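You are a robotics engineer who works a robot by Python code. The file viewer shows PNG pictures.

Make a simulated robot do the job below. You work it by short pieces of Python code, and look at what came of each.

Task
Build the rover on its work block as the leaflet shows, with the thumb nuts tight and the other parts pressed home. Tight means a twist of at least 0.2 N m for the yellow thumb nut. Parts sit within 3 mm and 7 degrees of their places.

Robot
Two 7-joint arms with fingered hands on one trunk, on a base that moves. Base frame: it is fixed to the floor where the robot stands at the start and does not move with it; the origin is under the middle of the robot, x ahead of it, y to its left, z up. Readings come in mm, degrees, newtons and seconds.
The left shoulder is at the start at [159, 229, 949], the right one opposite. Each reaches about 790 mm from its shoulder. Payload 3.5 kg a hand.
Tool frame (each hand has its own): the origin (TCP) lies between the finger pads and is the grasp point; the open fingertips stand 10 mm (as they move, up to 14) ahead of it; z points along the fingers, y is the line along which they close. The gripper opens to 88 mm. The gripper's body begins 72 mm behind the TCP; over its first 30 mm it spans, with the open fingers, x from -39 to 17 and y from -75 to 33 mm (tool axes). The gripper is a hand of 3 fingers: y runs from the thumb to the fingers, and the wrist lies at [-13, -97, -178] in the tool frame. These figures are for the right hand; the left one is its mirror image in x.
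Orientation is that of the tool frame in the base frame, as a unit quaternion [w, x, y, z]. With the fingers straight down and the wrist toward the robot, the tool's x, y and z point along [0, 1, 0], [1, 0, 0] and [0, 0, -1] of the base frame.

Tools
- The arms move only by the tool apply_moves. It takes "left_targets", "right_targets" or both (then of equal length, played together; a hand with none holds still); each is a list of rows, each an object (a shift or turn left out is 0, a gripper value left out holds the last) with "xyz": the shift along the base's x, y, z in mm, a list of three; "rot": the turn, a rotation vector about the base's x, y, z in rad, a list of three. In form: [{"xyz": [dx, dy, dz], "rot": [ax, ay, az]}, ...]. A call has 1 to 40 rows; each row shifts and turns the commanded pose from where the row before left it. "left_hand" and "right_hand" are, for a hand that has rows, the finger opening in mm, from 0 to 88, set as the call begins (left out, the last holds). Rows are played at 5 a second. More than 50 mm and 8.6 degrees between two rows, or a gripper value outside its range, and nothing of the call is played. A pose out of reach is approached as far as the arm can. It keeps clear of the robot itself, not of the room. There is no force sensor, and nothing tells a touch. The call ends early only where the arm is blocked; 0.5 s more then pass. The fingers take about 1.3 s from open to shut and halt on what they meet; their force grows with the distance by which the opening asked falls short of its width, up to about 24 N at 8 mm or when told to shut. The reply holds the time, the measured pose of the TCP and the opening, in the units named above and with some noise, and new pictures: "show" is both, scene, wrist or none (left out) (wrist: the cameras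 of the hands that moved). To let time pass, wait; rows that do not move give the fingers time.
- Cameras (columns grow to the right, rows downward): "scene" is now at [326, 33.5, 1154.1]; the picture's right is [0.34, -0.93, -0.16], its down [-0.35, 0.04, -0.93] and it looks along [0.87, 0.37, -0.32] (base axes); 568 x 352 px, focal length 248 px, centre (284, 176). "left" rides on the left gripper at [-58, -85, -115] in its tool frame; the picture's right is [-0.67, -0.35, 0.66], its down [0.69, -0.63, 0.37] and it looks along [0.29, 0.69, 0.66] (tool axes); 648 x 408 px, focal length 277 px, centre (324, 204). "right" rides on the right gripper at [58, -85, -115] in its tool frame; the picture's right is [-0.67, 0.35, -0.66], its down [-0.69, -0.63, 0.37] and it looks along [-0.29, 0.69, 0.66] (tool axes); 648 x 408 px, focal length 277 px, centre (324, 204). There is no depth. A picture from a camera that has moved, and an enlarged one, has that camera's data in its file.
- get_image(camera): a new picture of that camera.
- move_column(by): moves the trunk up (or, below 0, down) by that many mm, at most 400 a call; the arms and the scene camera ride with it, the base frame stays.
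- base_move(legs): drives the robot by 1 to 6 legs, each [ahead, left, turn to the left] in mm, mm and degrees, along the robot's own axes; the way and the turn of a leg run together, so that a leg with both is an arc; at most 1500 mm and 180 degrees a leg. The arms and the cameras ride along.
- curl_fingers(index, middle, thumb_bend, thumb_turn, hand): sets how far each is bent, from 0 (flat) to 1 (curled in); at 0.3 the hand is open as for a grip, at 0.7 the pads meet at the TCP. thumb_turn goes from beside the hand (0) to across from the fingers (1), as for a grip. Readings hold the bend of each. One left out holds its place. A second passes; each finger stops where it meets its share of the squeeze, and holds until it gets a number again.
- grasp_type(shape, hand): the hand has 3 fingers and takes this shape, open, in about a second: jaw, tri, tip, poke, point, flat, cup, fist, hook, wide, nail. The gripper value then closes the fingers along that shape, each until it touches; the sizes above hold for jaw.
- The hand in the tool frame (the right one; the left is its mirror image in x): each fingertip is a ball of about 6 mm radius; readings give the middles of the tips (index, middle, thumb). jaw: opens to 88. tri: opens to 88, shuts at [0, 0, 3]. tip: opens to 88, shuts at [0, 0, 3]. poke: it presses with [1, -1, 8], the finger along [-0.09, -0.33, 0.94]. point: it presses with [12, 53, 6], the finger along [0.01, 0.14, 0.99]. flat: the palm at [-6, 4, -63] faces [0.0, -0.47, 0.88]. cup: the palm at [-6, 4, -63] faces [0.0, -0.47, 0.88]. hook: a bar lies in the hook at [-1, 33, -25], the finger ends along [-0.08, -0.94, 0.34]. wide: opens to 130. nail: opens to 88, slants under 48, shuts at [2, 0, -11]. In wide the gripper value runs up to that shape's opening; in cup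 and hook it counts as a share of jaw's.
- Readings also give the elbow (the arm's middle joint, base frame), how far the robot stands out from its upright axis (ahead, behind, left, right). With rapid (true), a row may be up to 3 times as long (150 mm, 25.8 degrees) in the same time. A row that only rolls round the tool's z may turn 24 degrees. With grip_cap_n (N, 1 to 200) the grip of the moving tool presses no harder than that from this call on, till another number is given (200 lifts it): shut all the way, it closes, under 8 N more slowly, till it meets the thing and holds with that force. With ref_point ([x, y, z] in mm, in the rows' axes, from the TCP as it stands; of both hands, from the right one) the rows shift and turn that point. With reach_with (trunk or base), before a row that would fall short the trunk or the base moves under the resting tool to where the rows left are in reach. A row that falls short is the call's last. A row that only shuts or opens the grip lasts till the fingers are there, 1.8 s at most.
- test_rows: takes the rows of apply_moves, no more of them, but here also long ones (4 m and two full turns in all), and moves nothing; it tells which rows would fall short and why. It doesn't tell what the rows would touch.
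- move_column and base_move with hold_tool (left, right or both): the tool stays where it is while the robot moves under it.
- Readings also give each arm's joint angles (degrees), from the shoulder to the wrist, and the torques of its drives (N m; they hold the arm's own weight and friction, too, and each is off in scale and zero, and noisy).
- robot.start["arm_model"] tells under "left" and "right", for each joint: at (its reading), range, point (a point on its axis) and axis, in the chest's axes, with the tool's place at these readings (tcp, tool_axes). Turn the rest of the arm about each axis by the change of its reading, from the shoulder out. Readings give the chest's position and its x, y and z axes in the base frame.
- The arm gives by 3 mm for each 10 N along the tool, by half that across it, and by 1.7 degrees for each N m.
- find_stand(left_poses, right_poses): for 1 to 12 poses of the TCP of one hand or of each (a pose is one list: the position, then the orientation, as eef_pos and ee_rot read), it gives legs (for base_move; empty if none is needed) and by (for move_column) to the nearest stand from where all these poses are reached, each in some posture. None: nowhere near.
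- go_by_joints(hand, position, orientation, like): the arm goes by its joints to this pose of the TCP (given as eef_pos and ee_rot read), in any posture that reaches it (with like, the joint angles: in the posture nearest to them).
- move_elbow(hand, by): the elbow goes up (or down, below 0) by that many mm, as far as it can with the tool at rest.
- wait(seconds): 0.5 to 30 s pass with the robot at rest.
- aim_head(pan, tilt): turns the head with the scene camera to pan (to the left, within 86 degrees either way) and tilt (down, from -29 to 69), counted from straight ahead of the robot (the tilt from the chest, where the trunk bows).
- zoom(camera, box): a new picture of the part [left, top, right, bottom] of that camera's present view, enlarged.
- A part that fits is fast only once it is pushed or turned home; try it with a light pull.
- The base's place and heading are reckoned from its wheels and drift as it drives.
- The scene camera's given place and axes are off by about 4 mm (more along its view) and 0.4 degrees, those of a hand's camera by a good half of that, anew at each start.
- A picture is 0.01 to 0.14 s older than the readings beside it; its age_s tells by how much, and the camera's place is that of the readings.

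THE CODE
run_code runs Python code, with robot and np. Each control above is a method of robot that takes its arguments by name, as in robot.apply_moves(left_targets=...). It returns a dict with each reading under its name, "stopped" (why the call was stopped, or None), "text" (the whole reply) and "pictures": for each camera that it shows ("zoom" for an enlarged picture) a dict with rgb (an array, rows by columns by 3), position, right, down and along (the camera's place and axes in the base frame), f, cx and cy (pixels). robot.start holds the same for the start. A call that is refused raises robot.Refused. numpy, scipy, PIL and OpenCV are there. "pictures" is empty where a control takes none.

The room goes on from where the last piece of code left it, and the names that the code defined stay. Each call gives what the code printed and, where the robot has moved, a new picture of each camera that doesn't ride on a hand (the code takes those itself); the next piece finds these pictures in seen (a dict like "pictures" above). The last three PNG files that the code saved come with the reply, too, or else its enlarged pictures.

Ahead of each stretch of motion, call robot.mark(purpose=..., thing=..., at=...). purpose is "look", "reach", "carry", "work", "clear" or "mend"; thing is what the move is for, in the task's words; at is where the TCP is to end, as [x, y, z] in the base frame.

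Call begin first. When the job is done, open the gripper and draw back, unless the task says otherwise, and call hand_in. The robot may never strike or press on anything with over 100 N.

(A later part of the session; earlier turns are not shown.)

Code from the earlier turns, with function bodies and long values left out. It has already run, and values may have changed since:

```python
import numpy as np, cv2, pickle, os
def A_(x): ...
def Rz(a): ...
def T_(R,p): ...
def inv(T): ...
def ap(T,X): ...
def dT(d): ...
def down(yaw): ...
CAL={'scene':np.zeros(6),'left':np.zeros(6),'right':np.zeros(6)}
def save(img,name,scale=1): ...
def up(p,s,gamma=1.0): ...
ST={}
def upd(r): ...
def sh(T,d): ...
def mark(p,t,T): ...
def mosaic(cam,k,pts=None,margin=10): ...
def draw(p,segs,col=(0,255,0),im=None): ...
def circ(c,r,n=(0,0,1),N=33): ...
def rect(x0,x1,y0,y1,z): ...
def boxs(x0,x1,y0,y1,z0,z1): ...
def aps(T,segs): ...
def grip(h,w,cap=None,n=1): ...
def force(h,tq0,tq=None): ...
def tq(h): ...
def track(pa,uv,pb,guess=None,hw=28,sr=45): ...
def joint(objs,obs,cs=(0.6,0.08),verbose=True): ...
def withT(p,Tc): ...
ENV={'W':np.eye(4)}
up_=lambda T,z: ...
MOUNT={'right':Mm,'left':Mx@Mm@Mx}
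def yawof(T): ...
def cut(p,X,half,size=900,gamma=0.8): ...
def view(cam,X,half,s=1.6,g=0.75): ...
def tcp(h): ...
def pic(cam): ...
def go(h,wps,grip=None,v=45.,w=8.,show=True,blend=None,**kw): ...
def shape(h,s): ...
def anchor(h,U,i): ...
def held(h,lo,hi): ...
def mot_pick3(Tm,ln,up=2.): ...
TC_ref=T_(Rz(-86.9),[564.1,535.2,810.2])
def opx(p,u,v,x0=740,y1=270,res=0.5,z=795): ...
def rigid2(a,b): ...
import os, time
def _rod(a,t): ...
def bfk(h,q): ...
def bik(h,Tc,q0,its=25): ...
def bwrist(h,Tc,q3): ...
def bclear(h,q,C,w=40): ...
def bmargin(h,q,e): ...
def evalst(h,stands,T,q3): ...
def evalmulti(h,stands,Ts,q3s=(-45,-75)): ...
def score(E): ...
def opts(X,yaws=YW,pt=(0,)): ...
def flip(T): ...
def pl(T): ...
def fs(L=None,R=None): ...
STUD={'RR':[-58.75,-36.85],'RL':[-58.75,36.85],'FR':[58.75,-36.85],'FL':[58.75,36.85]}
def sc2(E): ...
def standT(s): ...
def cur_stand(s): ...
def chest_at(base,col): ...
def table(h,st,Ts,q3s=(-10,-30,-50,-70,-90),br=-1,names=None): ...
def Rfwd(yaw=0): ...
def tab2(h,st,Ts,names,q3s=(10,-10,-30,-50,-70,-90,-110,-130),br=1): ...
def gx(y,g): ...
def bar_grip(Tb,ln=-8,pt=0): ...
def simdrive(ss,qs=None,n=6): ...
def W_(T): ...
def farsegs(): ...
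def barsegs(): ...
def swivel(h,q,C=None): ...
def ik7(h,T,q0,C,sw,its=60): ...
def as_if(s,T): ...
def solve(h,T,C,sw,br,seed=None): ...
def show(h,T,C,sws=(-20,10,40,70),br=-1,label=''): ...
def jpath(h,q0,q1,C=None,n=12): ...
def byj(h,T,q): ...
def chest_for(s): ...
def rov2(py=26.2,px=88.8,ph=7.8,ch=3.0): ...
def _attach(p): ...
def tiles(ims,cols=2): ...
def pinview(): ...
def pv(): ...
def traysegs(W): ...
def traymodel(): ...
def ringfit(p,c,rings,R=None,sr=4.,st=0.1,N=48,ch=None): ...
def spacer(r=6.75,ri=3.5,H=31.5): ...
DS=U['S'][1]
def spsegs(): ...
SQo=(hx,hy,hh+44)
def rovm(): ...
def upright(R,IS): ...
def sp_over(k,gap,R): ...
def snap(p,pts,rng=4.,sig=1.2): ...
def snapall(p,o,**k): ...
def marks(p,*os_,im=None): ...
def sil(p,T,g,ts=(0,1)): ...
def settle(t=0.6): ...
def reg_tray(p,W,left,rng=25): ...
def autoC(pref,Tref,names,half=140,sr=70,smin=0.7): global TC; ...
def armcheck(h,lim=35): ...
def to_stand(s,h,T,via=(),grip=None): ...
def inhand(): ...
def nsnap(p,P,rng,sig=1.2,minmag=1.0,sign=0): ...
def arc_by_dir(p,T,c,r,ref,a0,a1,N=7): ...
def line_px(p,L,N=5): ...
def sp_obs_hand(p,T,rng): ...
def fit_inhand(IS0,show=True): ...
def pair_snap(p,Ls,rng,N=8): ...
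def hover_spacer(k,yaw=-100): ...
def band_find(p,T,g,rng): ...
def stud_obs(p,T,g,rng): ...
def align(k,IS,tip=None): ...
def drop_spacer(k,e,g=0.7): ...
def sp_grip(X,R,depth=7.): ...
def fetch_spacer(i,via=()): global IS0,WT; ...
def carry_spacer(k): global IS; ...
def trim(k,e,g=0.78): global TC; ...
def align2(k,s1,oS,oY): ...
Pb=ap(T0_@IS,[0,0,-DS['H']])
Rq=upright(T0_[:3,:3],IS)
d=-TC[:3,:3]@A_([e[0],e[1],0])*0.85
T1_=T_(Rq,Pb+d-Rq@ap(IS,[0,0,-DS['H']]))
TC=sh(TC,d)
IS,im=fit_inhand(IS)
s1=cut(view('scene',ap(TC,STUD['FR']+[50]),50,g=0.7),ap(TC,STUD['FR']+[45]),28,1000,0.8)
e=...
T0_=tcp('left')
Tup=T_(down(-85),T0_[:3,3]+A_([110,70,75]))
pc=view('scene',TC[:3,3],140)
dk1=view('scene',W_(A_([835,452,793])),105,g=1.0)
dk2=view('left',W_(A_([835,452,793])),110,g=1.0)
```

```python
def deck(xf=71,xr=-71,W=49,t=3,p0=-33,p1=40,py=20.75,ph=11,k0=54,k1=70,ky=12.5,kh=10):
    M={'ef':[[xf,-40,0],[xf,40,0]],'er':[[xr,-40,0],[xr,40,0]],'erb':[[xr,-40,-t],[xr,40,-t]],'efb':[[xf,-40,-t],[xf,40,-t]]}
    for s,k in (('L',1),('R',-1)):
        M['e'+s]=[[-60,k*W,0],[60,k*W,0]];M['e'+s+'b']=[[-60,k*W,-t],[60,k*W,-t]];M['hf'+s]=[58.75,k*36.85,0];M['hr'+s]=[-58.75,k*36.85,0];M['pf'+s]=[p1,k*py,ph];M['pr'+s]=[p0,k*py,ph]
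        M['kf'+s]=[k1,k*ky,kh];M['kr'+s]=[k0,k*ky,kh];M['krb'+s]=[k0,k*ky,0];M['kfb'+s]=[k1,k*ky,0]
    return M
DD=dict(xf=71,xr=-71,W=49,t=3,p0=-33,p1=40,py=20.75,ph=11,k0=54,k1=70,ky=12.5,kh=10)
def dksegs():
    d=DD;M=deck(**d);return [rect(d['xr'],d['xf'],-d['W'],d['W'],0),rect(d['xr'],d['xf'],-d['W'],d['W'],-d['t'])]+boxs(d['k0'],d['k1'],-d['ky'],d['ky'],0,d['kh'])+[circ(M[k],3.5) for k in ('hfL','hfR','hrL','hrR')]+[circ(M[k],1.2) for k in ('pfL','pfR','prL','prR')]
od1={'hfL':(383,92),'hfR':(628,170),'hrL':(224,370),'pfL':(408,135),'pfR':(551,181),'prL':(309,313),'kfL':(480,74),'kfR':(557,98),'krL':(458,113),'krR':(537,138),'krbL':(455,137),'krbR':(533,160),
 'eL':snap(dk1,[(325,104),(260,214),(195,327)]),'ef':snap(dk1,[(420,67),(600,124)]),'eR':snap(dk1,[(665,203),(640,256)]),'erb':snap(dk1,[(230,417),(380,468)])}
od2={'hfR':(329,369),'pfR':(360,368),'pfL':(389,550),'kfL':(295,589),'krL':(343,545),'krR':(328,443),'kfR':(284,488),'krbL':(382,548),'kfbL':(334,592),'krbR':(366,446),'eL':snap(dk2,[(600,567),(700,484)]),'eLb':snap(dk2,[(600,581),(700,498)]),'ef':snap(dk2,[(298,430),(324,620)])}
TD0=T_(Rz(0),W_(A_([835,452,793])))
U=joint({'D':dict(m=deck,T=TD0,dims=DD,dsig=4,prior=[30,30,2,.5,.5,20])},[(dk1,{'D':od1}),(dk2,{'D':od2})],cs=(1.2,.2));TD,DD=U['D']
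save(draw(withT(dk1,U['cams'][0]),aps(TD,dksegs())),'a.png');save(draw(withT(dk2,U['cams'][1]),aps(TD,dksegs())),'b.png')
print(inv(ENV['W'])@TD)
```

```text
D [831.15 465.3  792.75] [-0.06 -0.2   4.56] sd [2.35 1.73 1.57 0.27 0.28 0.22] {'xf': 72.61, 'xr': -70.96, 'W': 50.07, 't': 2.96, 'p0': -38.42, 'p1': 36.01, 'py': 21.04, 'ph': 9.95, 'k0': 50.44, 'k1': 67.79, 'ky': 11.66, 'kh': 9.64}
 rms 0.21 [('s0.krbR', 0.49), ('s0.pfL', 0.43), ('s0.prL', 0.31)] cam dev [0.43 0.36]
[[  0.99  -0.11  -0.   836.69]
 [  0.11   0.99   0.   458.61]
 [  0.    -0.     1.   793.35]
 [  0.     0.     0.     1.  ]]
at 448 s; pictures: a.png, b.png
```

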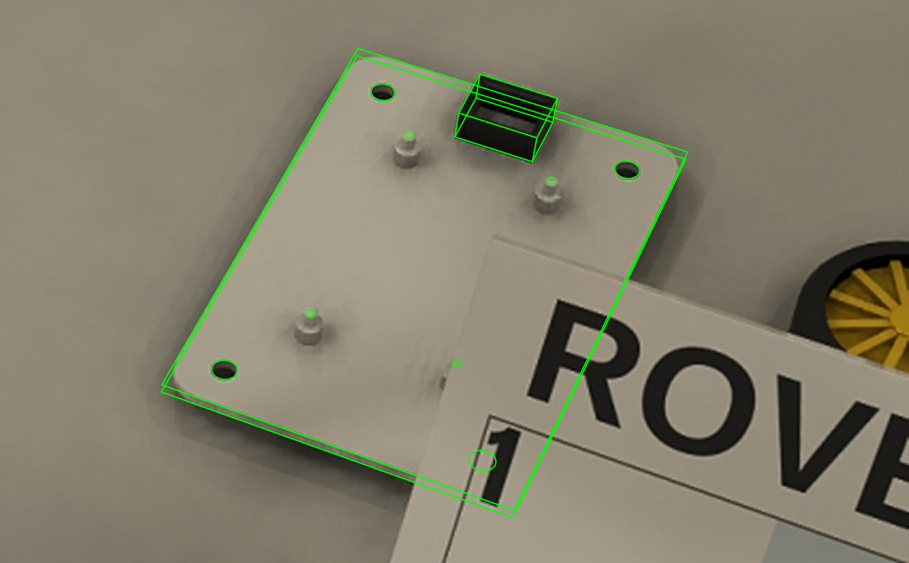

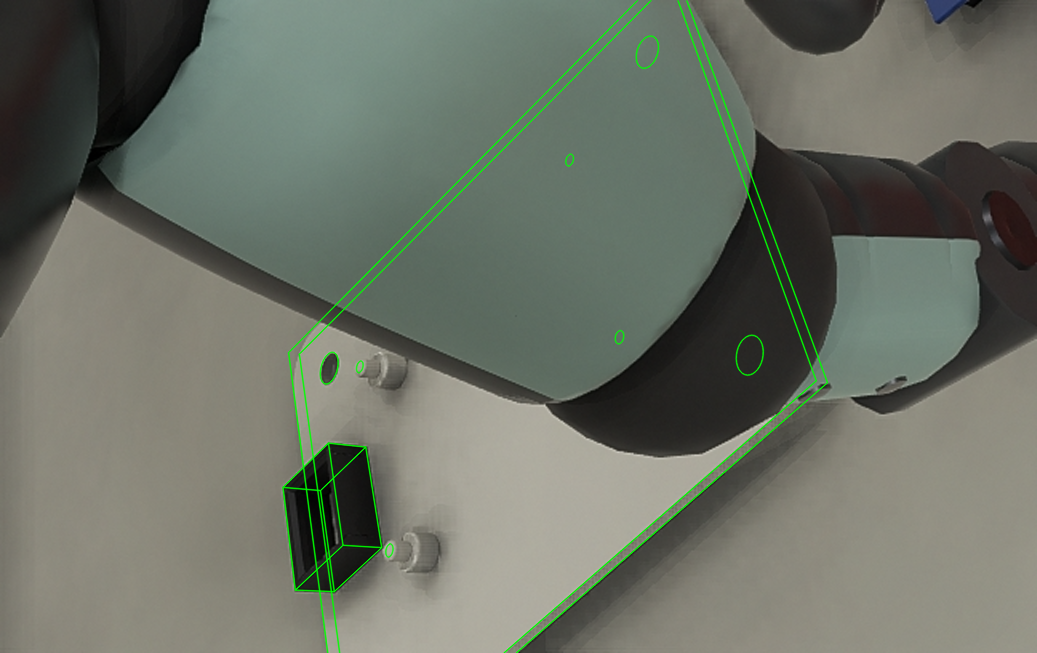

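```python
TD_ref=inv(ENV['W'])@TD;mark('reach','deck',TD)
shape('left','wide');print(ST['left_gripper_width'],ST['left_bend'])
SD=cur_stand((178,365,-58));Cd=chest_for(SD)
def dk_grip(Td,z=-4.5): 
    R=down(yawof(Td)-90);return T_(R,ap(Td,[0,0,z])-R@A_([1.0,0,-2.0]))
Tg=dk_grip(TD);show('left',Tg,Cd,sws=(20,45),br=1,label='pick');show('left',up_(Tg,110),Cd,sws=(20,45),br=1,label='over')
ID0=inv(Tg)@TD;Tq=TC@T_(np.eye(3),[0,0,34.3])@inv(ID0)
for s in (SQo,cur_stand((178,300,-25)),cur_stand((178,365,-25))):
    print(np.round(s));show('left',Tq,chest_for(s),sws=(20,45),br=1,label='place')
save(up(pic('left'),1.6,0.7),'a.png')
```

```text
wide [[-4.9, 69.9, -11.8], [9.9, 66.7, -7.9], [1.0, -69.7, -11.1]]
126.9 [0.14, 0.19, 0.0, 1.0]
pick sw 20 [-12.  71. -18.  62. -56.  49.  77.] m 54(j1) [195. 170.  35.] elb [ 621.  650. 1135.]
pick sw 45 [  1.  82. -50.  63. -18.  42.  60.] m 60(j4) [190. 170.  35.] elb [ 650.  625. 1175.]
over sw 20 [-32.  82.   6.  79. -61.  51.  91.] m 33(j1) [200. 170. 145.] elb [ 614.  688. 1208.]
over sw 45 [-28.  97. -18.  80. -22.  41.  72.] m 38(j1) [200. 170. 145.] elb [ 640.  653. 1265.]
[173. 235. -24.]
place sw 20 [  17.   81.  -49.   95. -110.  102.    5.] m 48(j4) [117. 347.  86.] elb [ 471.  680. 1180.]
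place sw 45 [  57.   86. -104.   96.  -84.   78.    7.] m 43(j3) [117. 347.  86.] elb [ 522.  644. 1245.]
[168. 325. -27.]
place sw 20 [  33.   78.  -66.  100. -102.   93.   20.] m 43(j4) [117. 347.  86.] elb [ 519.  726. 1183.]
place sw 45 [  69.   78. -115.  100.  -77.   70.   20.] m 31(j3) [117. 347.  86.] elb [ 565.  679. 1248.]
[170. 390. -27.]
place sw 20 [ 48.  72. -80. 100. -96.  87.  30.] m 43(j4) [117. 347.  86.] elb [ 556.  748. 1184.]
place sw 45 [  77.   68. -121.  100.  -70.   65.   27.] m 25(j3) [117. 347.  86.] elb [ 593.  693. 1249.]
at 449 s; pictures: scene, a.png
```

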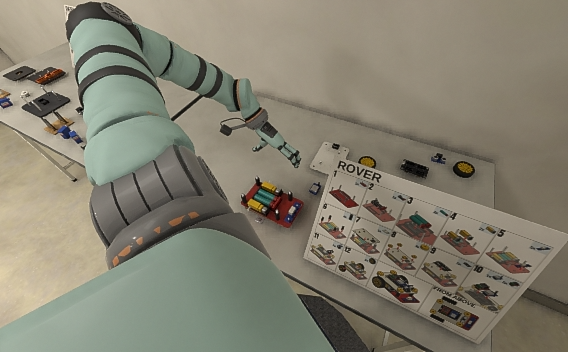

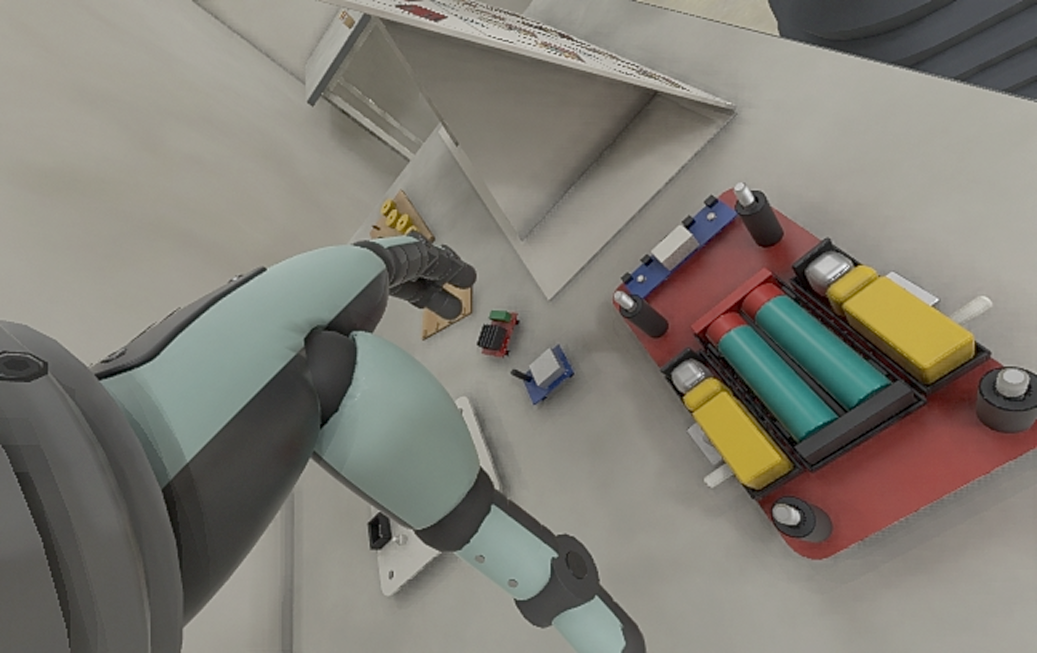

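```python
to_stand(SD,'left',up_(Tg,110),grip=114);settle();print(ST['left_fingertips'])
dk3=up(mosaic('left',2,ap(TD,rect(-85,85,-65,65,0))),1.0,0.9);save(draw(dk3,aps(TD,dksegs())),'a.png')
```

```text
left at [659.6 688.8 895.7] e [-0.7  0.3 -1.6] [0.  0.1 0. ] w 113.1 q [ -0. 104. -56.  82.   1.  41.  55.] elb [ 428.  709. 1291.] t 450.7
left leaf/wall/table [200. 173. 144.] tcp path [[656.0, 689.0], [759.0, 592.0], [827.0, 468.0]] z 896.0
right leaf/wall/table [263. 537. 541.] tcp path [[489.0, -109.0], [352.0, -114.0], [220.0, -76.0]] z 1292.0
gaps [239, 246, 249, 250, 249, 244, 237]
t 453.3 base [167.6, 390.4, -60.2] chest [163.6, 398.3, 1242.8] trunk [-318.0, 137.0] stopped None []
took 2.6000000000000227 stands out [486.0, 257.0, 715.0, 534.0]
[[-5.5, 62.7, -4.5], [8.4, 63.2, -4.3], [0.4, -63.1, -5.8]]
at 453 s; pictures: scene, a.png
```

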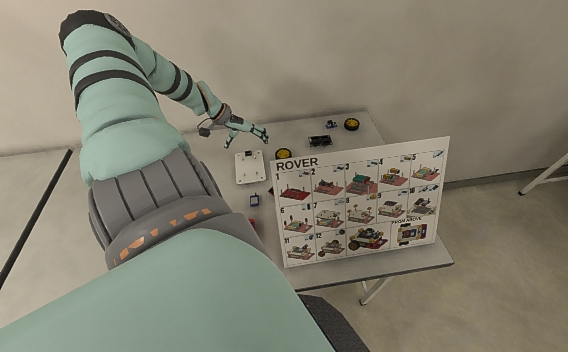

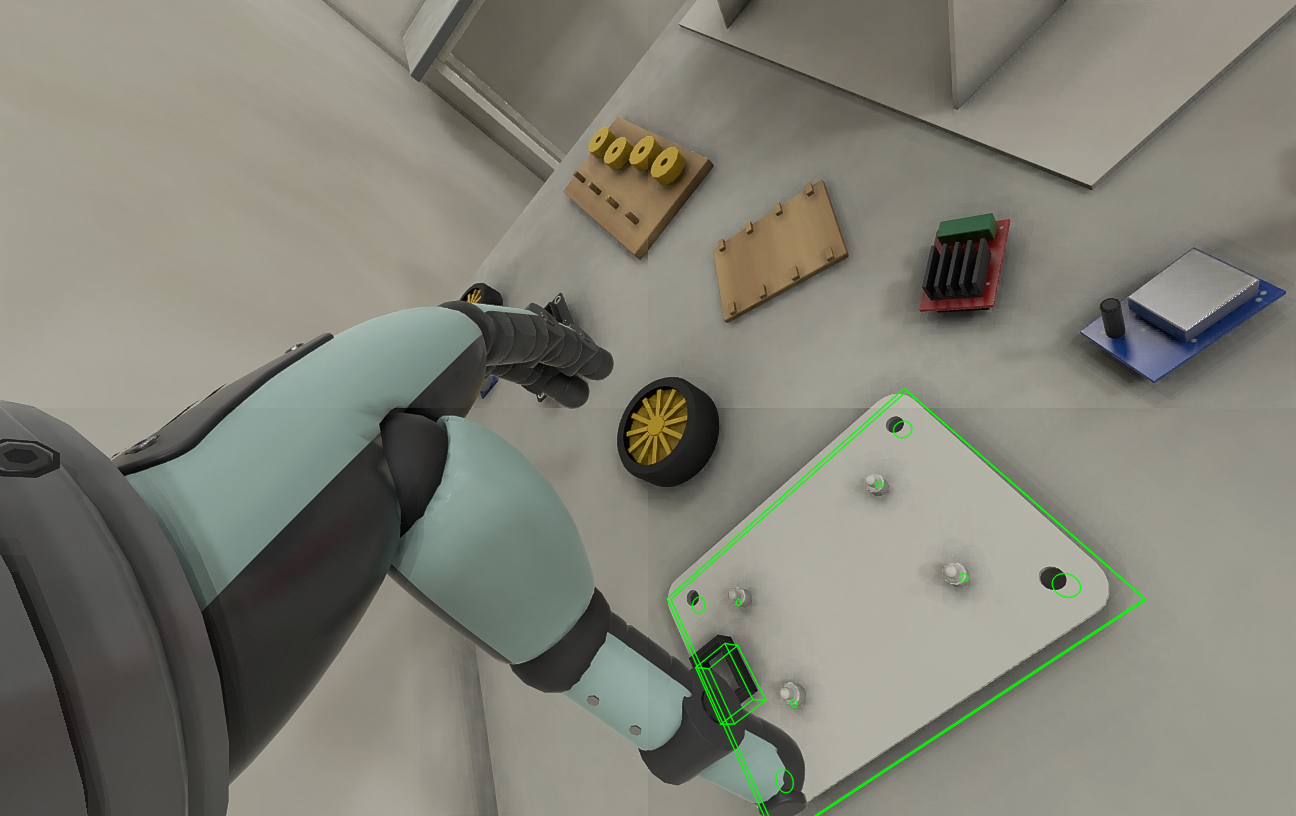

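```python
VD=[mosaic('left',4,[W_(A_(x)) for x in ([660,470,780],[700,340,780],[900,300,780],[920,520,790],[750,520,790],[760,0,790])],margin=25),mosaic('scene',6,[W_(A_(x)) for x in ([660,470,780],[700,340,780],[1050,0,780],[920,520,790],[1050,200,790])],margin=8)]
VDW=ENV['W'].copy()
dk4=cut(VD[0],TD[:3,3],105,1200,0.9);dk5=cut(VD[1],TD[:3,3],105,1000,0.9);save(dk4,'a.png');save(dk5,'b.png')
```

```text
at 453 s; pictures: a.png, b.png
```

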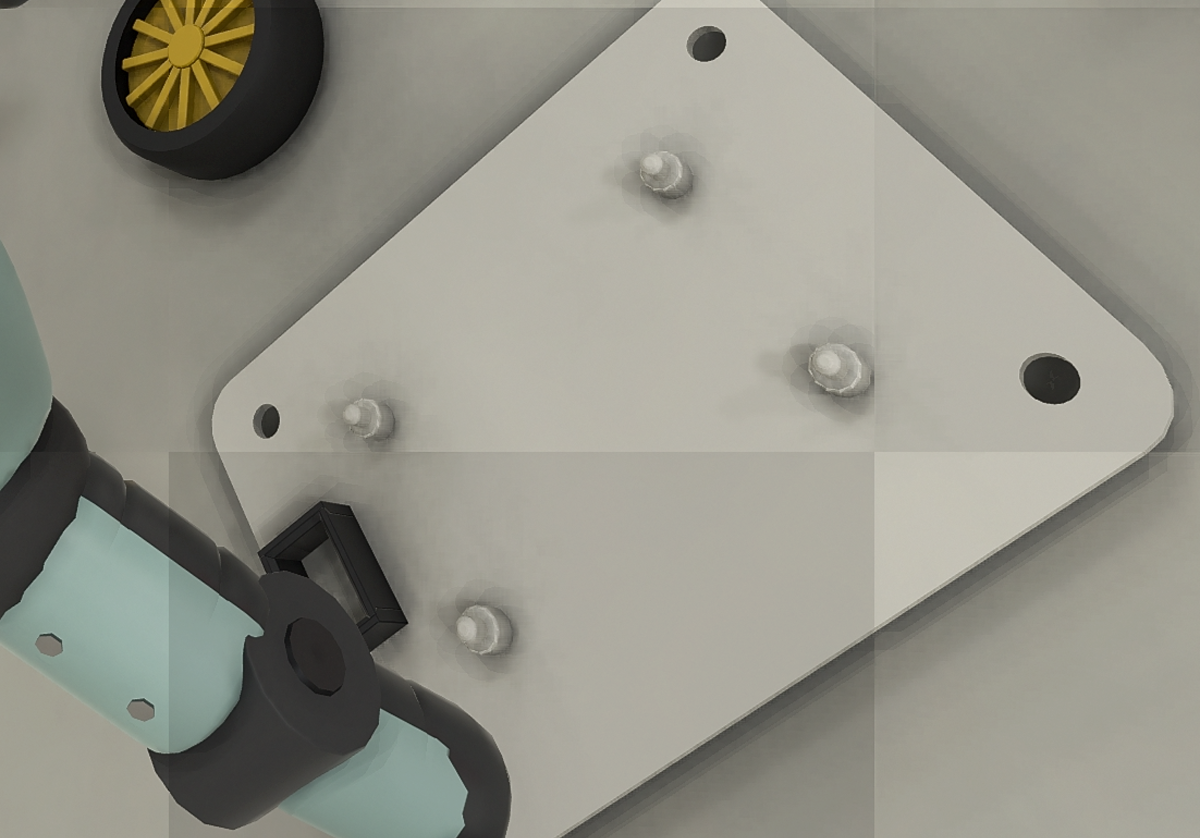

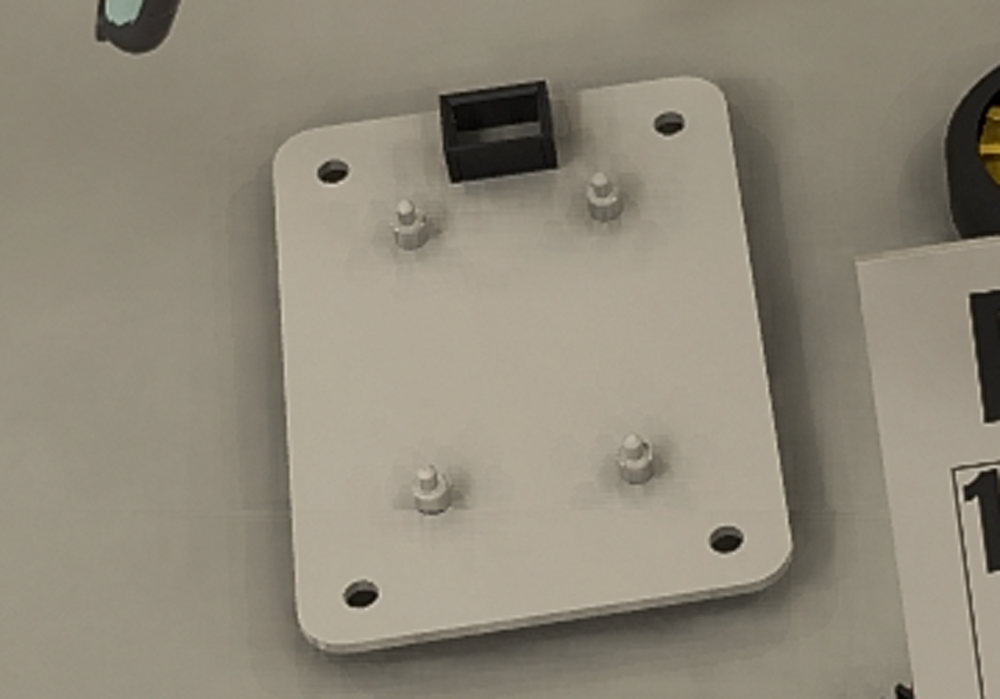

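```python
def deck(xf=71,xr=-71,W=49,t=3,p0=-33,p1=40,py=20.75,ph=11,k0=54,k1=70,ky=12.5,kh=10,hy=36.85):
    M={'ef':[[xf,-40,0],[xf,40,0]],'er':[[xr,-40,0],[xr,40,0]],'erb':[[xr,-40,-t],[xr,40,-t]],'efb':[[xf,-40,-t],[xf,40,-t]]}
    for s,k in (('L',1),('R',-1)):
        M['e'+s]=[[-60,k*W,0],[60,k*W,0]];M['e'+s+'b']=[[-60,k*W,-t],[60,k*W,-t]];M['hf'+s]=[58.75,k*hy,0];M['hr'+s]=[-58.75,k*hy,0];M['pf'+s]=[p1,k*py,ph];M['pr'+s]=[p0,k*py,ph]
        M['kf'+s]=[k1,k*ky,kh];M['kr'+s]=[k0,k*ky,kh];M['krb'+s]=[k0,k*ky,0];M['kfb'+s]=[k1,k*ky,0]
    return M
od4={'hrR':(706.5,44),'hrL':(1050,378),'hfR':(266,421),'prR':(652,163),'prL':(827,362),'pfR':(352,413),'pfL':(469,629),'krR':(320,502),'kfR':(258,553),'krbR':(349,505),'krbL':(408,623),'krL':(375,617),
 'eR':snap(dk4,[(300,320),(450,188),(600,56)]),'er':snap(dk4,[(850,76),(1000,212),(1100,303)]),'eL':snap(dk4,[(700,742),(950,579)],rng=2)}
od5={'hfL':(333,171),'hfR':(668,124),'hrL':(361,594),'hrR':(726,540),'pfL':(406,206),'pfR':(599,179),'prL':(427,472),'prR':(632,441),'kfL':(440,96),'kfR':(545,80),'krbL':(451,183),'krbR':(557,167),
 'eL':snap(dk5,[(277,230),(286,400),(294,560)]),'eR':snap(dk5,[(735,160),(760,330),(783,490)]),'ef':snap(dk5,[(370,121),(620,86)]),'erb':snap(dk5,[(450,637),(680,604)])}
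DD['hy']=36.85
U=joint({'D':dict(m=deck,T=TD,dims=DD,dsig=1.5,prior=[30,30,2,.5,.5,20])},[(dk4,{'D':od4}),(dk5,{'D':od5})],cs=(1.2,.2));TD,DD=U['D'];anchor('left',U,0)
def dk_grip(Td,z=-3.8): 
    R=down(yawof(Td)-90);return T_(R,ap(Td,[0,0,z])-R@A_([0.8,0,-1.8]))
Tg=dk_grip(TD);go('left',[up_(Tg,45),(up_(Tg,14),14)],v=30,blend=0);armcheck('left');settle()
dk6=up(mosaic('left',3,ap(TD,rect(-85,85,-65,65,0))),0.8,0.9);save(draw(dk6,aps(TD,dksegs())),'a.png')
dk7=view('scene',TD[:3,3],100,g=0.9);save(draw(dk7,aps(TD,dksegs())),'b.png')
```

```text
D [832.35 461.36 793.09] [ 0.14 -0.35  4.17] sd [1.31 1.3  1.14 0.24 0.21 0.15] {'xf': 72.64, 'xr': -70.71, 'W': 50.03, 't': 3.13, 'p0': -37.9, 'p1': 35.64, 'py': 20.97, 'ph': 10.06, 'k0': 50.24, 'k1': 67.14, 'ky': 11.49, 'kh': 10.26, 'hy': 36.9}
 rms 0.21 [('l0.krL', 0.68), ('l0.krbR', 0.47), ('l0.pfL', 0.38)] cam dev [0.28 0.15]
anchor shift [0.67 0.27 0.15]
left at [831.6 461.3 801.5] e [-1.4 -0.3 -1.5] [ 0.1 -0.   0.1] w 113.0 q [  3.  87. -58.  68.  -5.  40.  53.] elb [ 660.  612. 1203.] t 455.2
 sw 53 clear [195. 172.  49.]
at 455 s; pictures: scene, a.png, b.png
```

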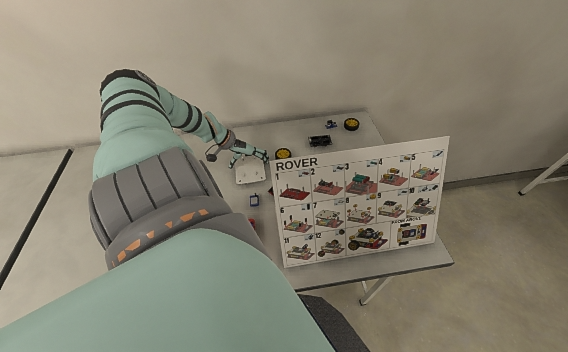

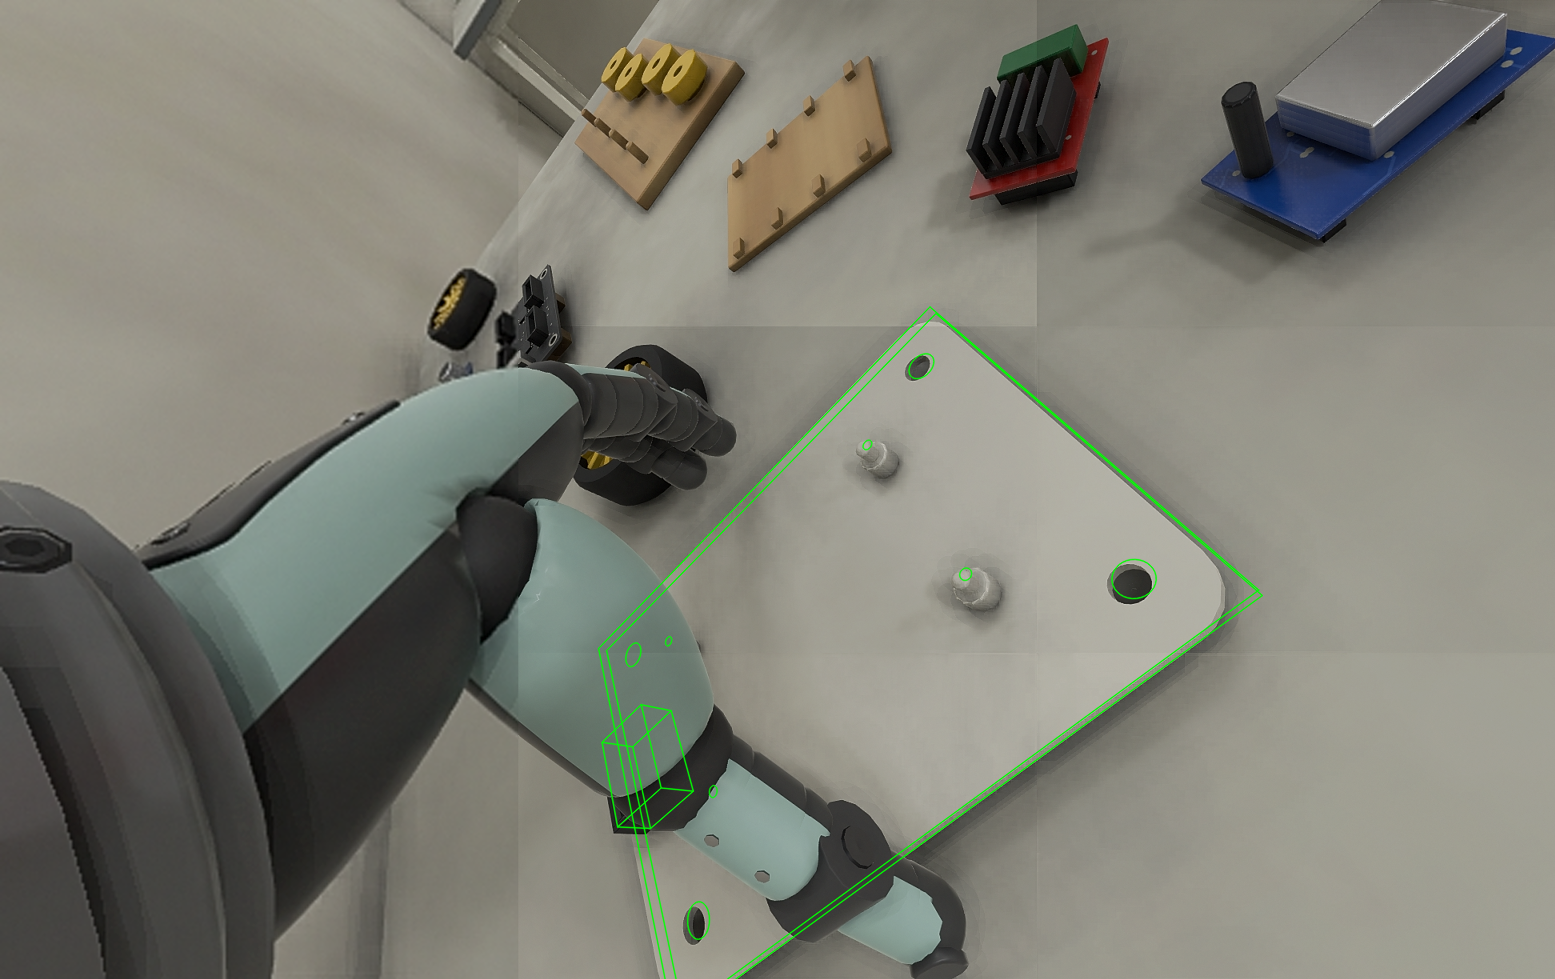

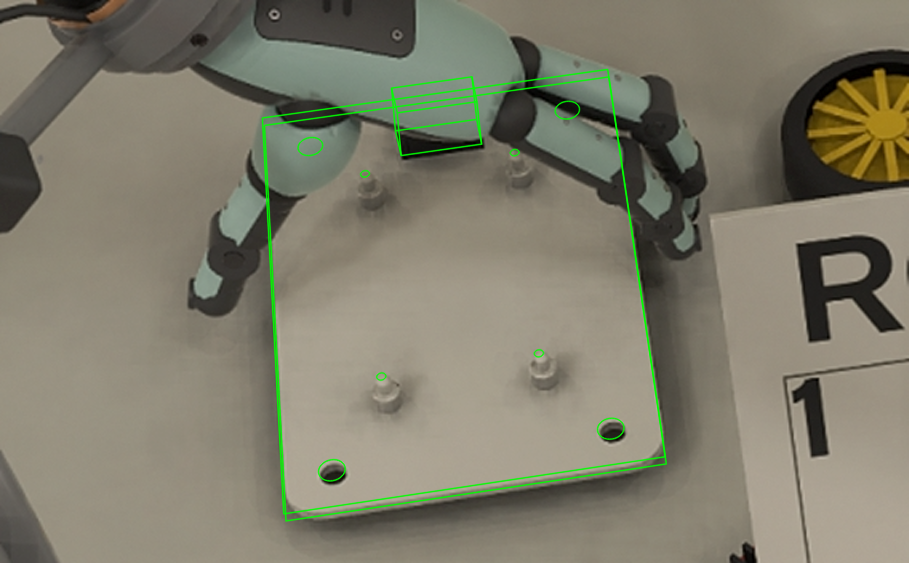

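```python
Tg=sh(Tg,[0.4,0.2,0.3]);tq0=tq('left');go('left',[Tg],v=6);print('F',force('left',tq0))
grip('left',0,12);settle(0.8);r=grip('left',0,12)
dk6=up(mosaic('left',3,ap(TD,rect(-85,85,-65,65,0))),0.8,0.9);save(draw(dk6,aps(TD,dksegs())),'a.png')
dk7=view('scene',TD[:3,3],100,g=0.9);save(dk7,'b.png');print([ap(inv(TD)@tcp('left'),t_).round(1) for t_ in ST['left_fingertips']],force('left',tq0))
```

```text
left at [832.  461.5 787.8] e [ 0.5  0.4 -0.3] [ 0.  -0.1  0.1] w 113.0 q [  4.  85. -59.  64.  -6.  41.  52.] elb [ 658.  611. 1190.] t 456.4
F [-0.12 -0.04 -0.07]
width 98.2 tips [[-5.3, 53.0, -0.2], [8.7, 51.8, 1.3], [0.3, -57.8, -1.6]] pos [831.3, 461.4, 788.0] None
width 94.0 tips [[-5.3, 53.0, -0.2], [9.8, 51.5, 3.0], [0.4, -54.9, -1.3]] pos [831.2, 461.8, 788.5] None
[array([ -5.7, -52.8,  -4.9]), array([  9.4, -51.3,  -8.2]), array([ 0. , 55.1, -4.1])] [-0.61 -0.19 -3.67]
at 458 s; pictures: scene, a.png, b.png
```

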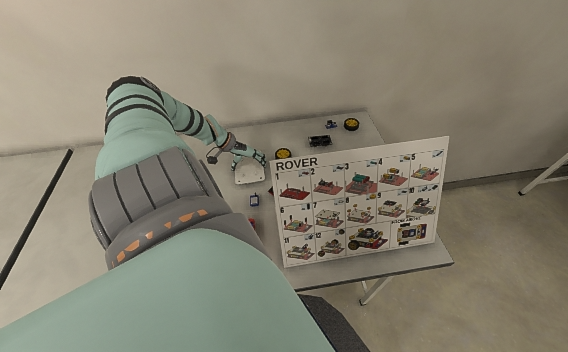

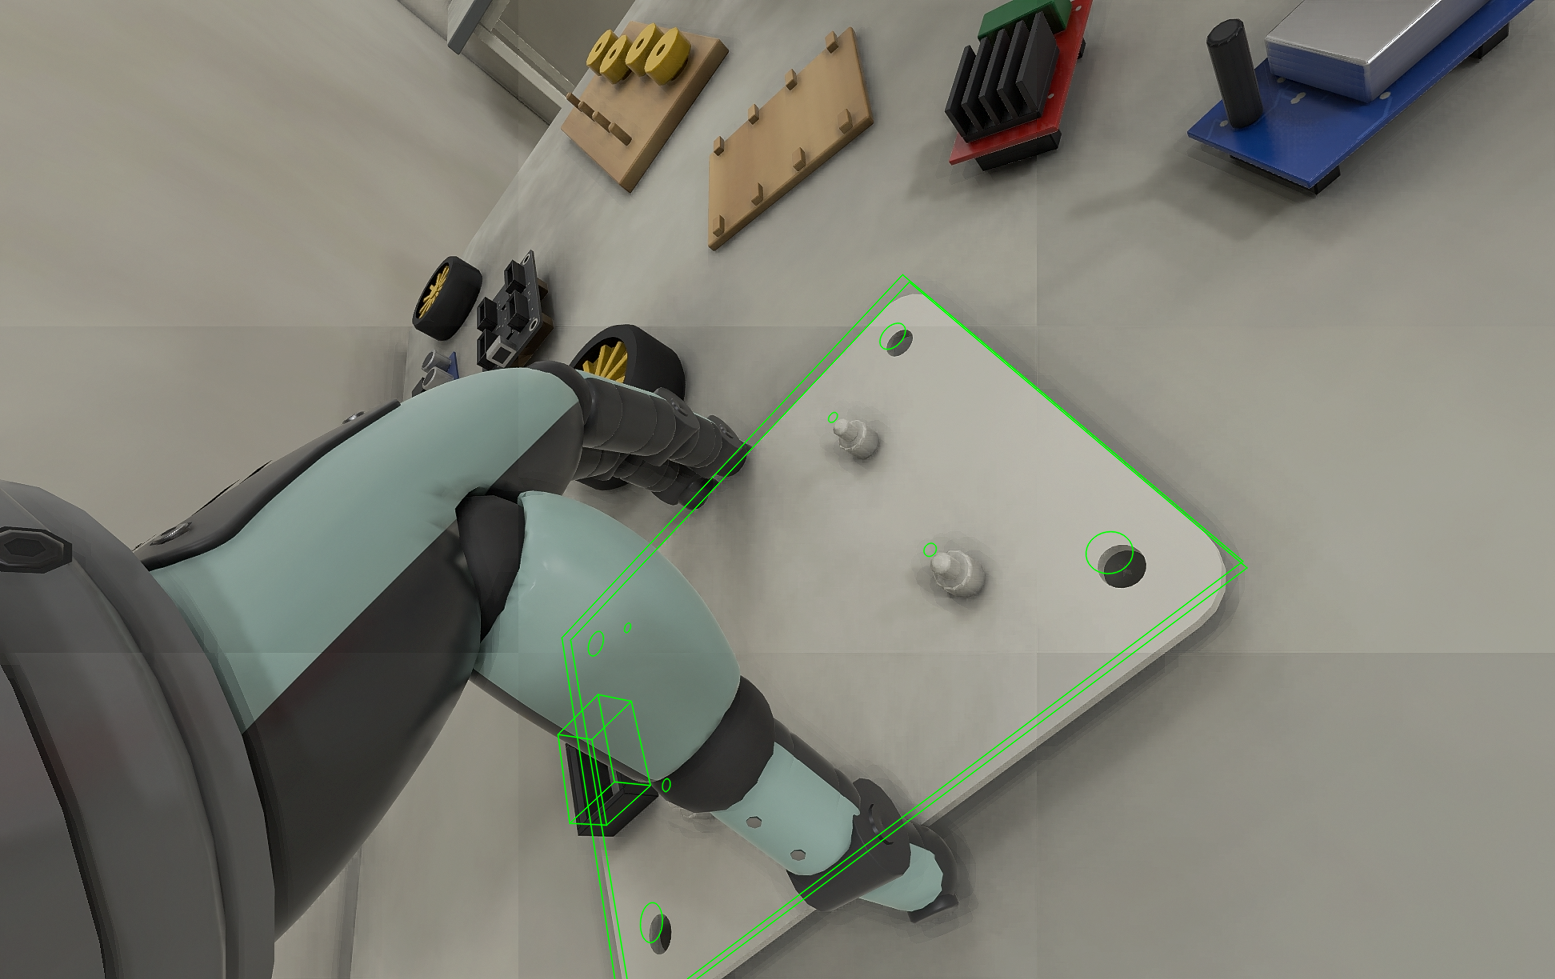

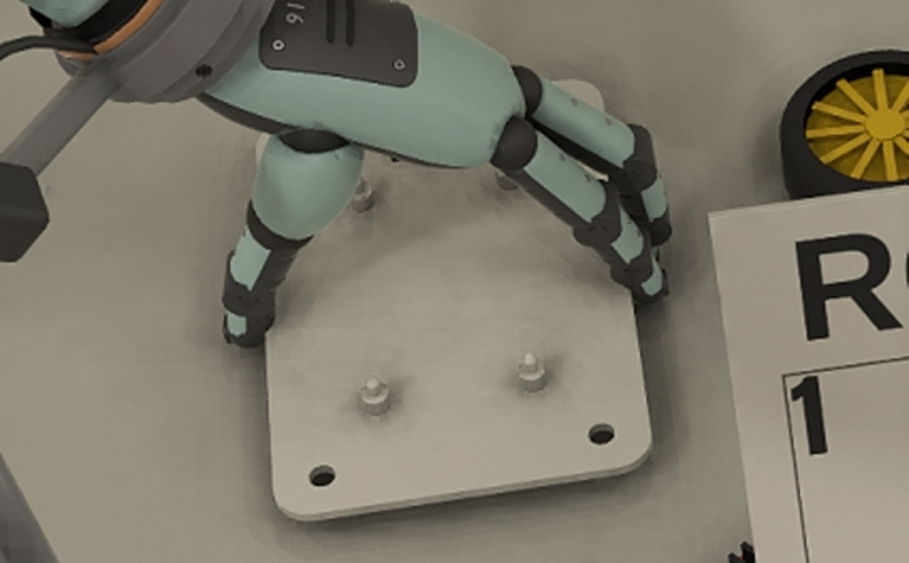

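```python
mark('carry','deck',W_(TC_ref@T_(np.eye(3),[0,0,34])))
def dkview(): return up(mosaic('left',3,ap(tcp('left'),rect(-85,85,-65,65,-5))),0.8,0.9)
go('left',[up_(tcp('left'),12)],v=4);print(ST['left_fingertips']);settle();pa=dkview();sa=view('scene',TD[:3,3],100,g=0.9)
time.sleep(1.5);r=upd(robot.test_rows(left_targets=[{'xyz':[0,0,1]}]));pb=dkview()
save(pb,'a.png');save(sa,'b.png');print([ (n,(track(pa,uv,pb)[0]-A_(uv)).round(1)) for n,uv in (('hrL',(1120,566)),('hrR',(899,342)),('hfL',(659,933)))])
```

```text
left at [832.  461.5 799.8] e [ 0.5  0.5 -0.2] [-0.  -0.   0.1] w 95.0 q [  3.  87. -59.  67.  -6.  41.  53.] elb [ 661.  612. 1203.] t 459.9
[[-5.3, 53.0, -0.2], [9.8, 51.5, 3.0], [-0.6, -54.6, -0.3]]
[('hrL', array([-0., -0.])), ('hrR', array([0., 0.])), ('hfL', array([-0., -0.]))]
at 460 s; pictures: scene, a.png, b.png
```

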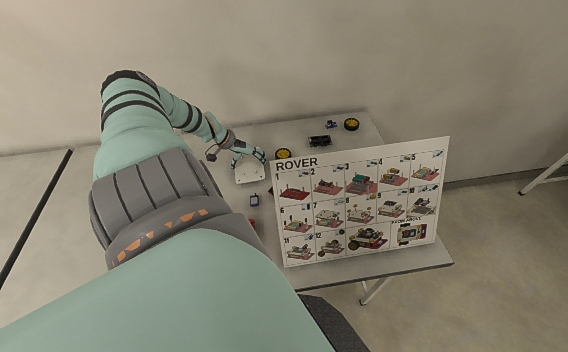

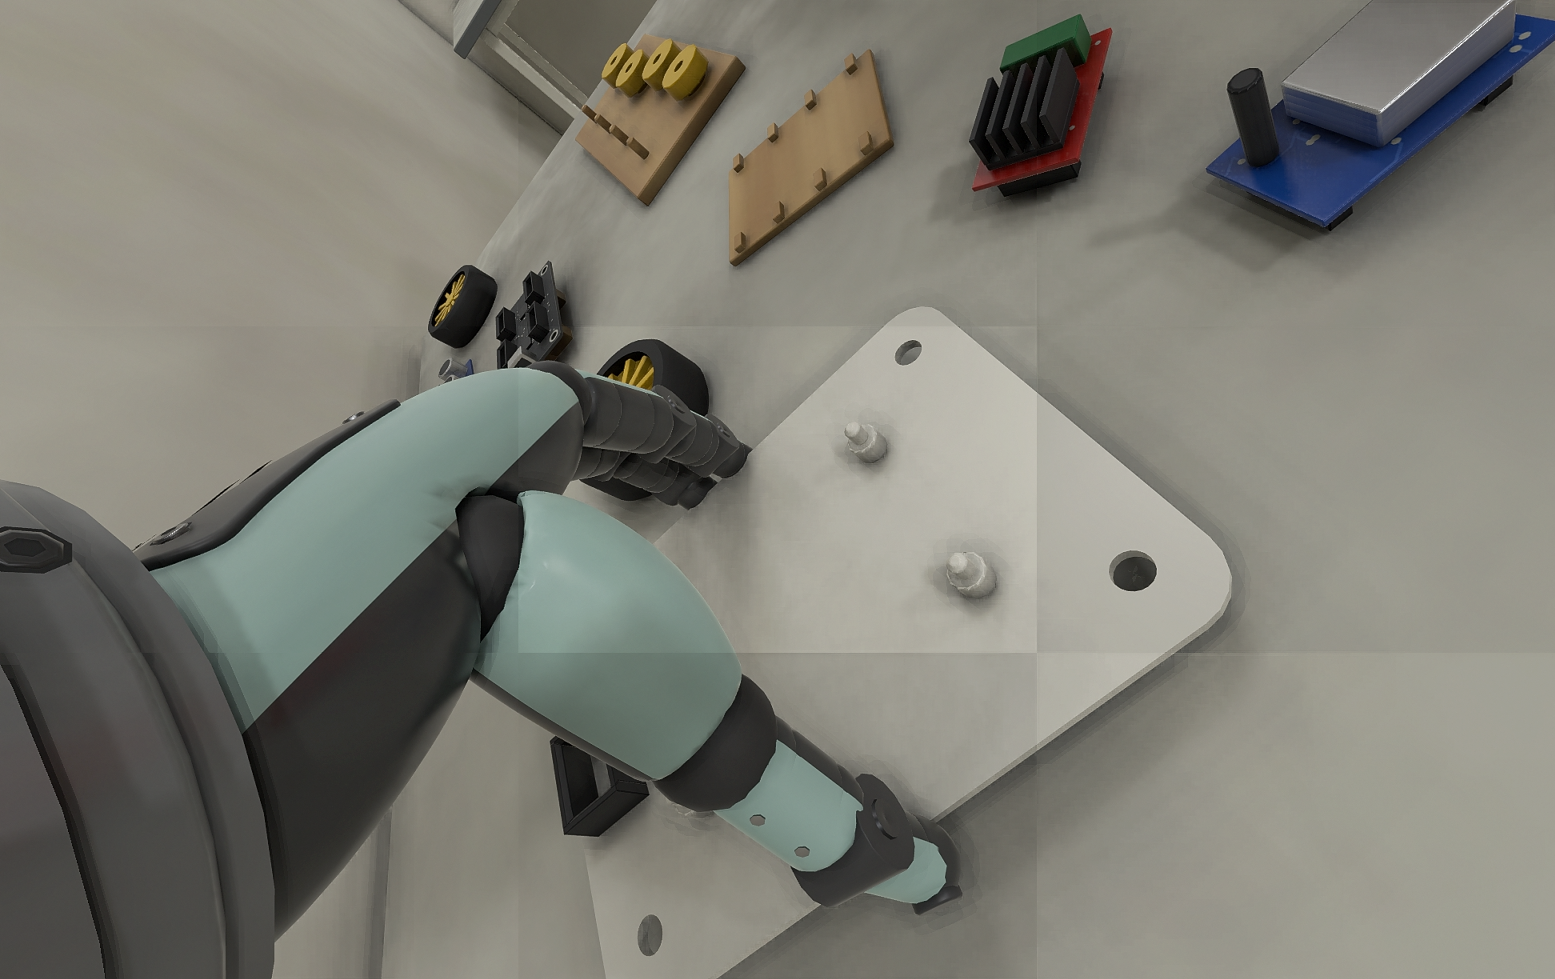

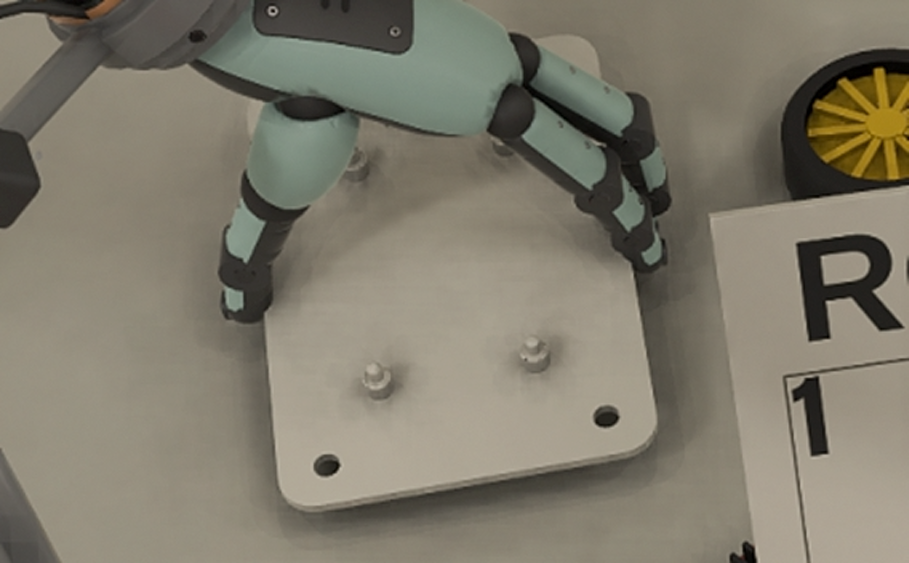

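```python
odh={'hrL':(1133,570),'hrR':(908,352),'hfL':(650,934),'prL':(957,560),'prR':(851,428),'kfL':(565,834),'krbL':(648,793),'eL':snap(pb,[(1000,769),(1150,661),(770,941)],rng=3),'er':snap(pb,[(980,344),(1100,442),(1180,507)]),'eR':snap(pb,[(790,411),(860,345)])}
ods={'hrL':(327,465),'hrR':(606,416),'prL':(373,367),'prR':(532,341),'eL':snap(sa,[(270,370),(277,460)]),'eR':snap(sa,[(640,320),(651,390)])}
U=joint({'D':dict(m=deck(**DD),T=up_(TD,12),prior=[5,5,3,5,5,5])},[(pb,{'D':odh}),(sa,{'D':ods})],cs=(.7,.1));ID=inv(U['cams'][0]@inv(dT(CAL['left']))@inv(MOUNT['left']))@U['D'][0]
print([ap(inv(ID),t_).round(1) for t_ in ST['left_fingertips']]);DKREF=(pb,{k:v for k,v in odh.items() if np.ndim(v)==1})
def creep():
    p=dkview();print('creep',{n:(track(DKREF[0],uv,p,hw=30,sr=40)[0]-A_(uv)).round(1).tolist() for n,uv in DKREF[1].items() if n[0]=='h' or n=='prL'},'w',ST['left_gripper_width']);return p
T0_=tcp('left');Tl=T_(Rz(-55)@T0_[:3,:3],T0_[:3,3]+A_([-60,10,110]))
go('left',[(up_(T0_,30),15),Tl],v=25,w=6);held('left',90,100);settle();save(creep(),'a.png')
```

```text
D [831.72 463.18 802.97] [-1.26 -5.12  4.97] sd [0.7  0.68 0.7  0.31 0.31 0.17] 
 rms 0.26 [('l0.eL', 0.7), ('l0.kfL', 0.35), ('l0.krbL', 0.31)] cam dev [0.13 0.1 ]
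[array([ -6.3, -54.7,  -3.6]), array([  8.5, -53.3,  -8.1]), array([-0.1, 52.8, -1.7])]
left at [772.1 471.1 909.6] e [ 0.3 -1.2 -0.4] [-0.3 -0.2  0.1] w 92.4 q [  7. 104. -58.  80. -39.  75.  24.] elb [ 664.  606. 1290.] t 462.9
creep {'hrL': [5.9, 16.2], 'hrR': [13.0, 14.6], 'hfL': [-13.9, 3.3], 'prL': [10.4, 13.0]} w 92.4
at 463 s; pictures: scene, a.png
```

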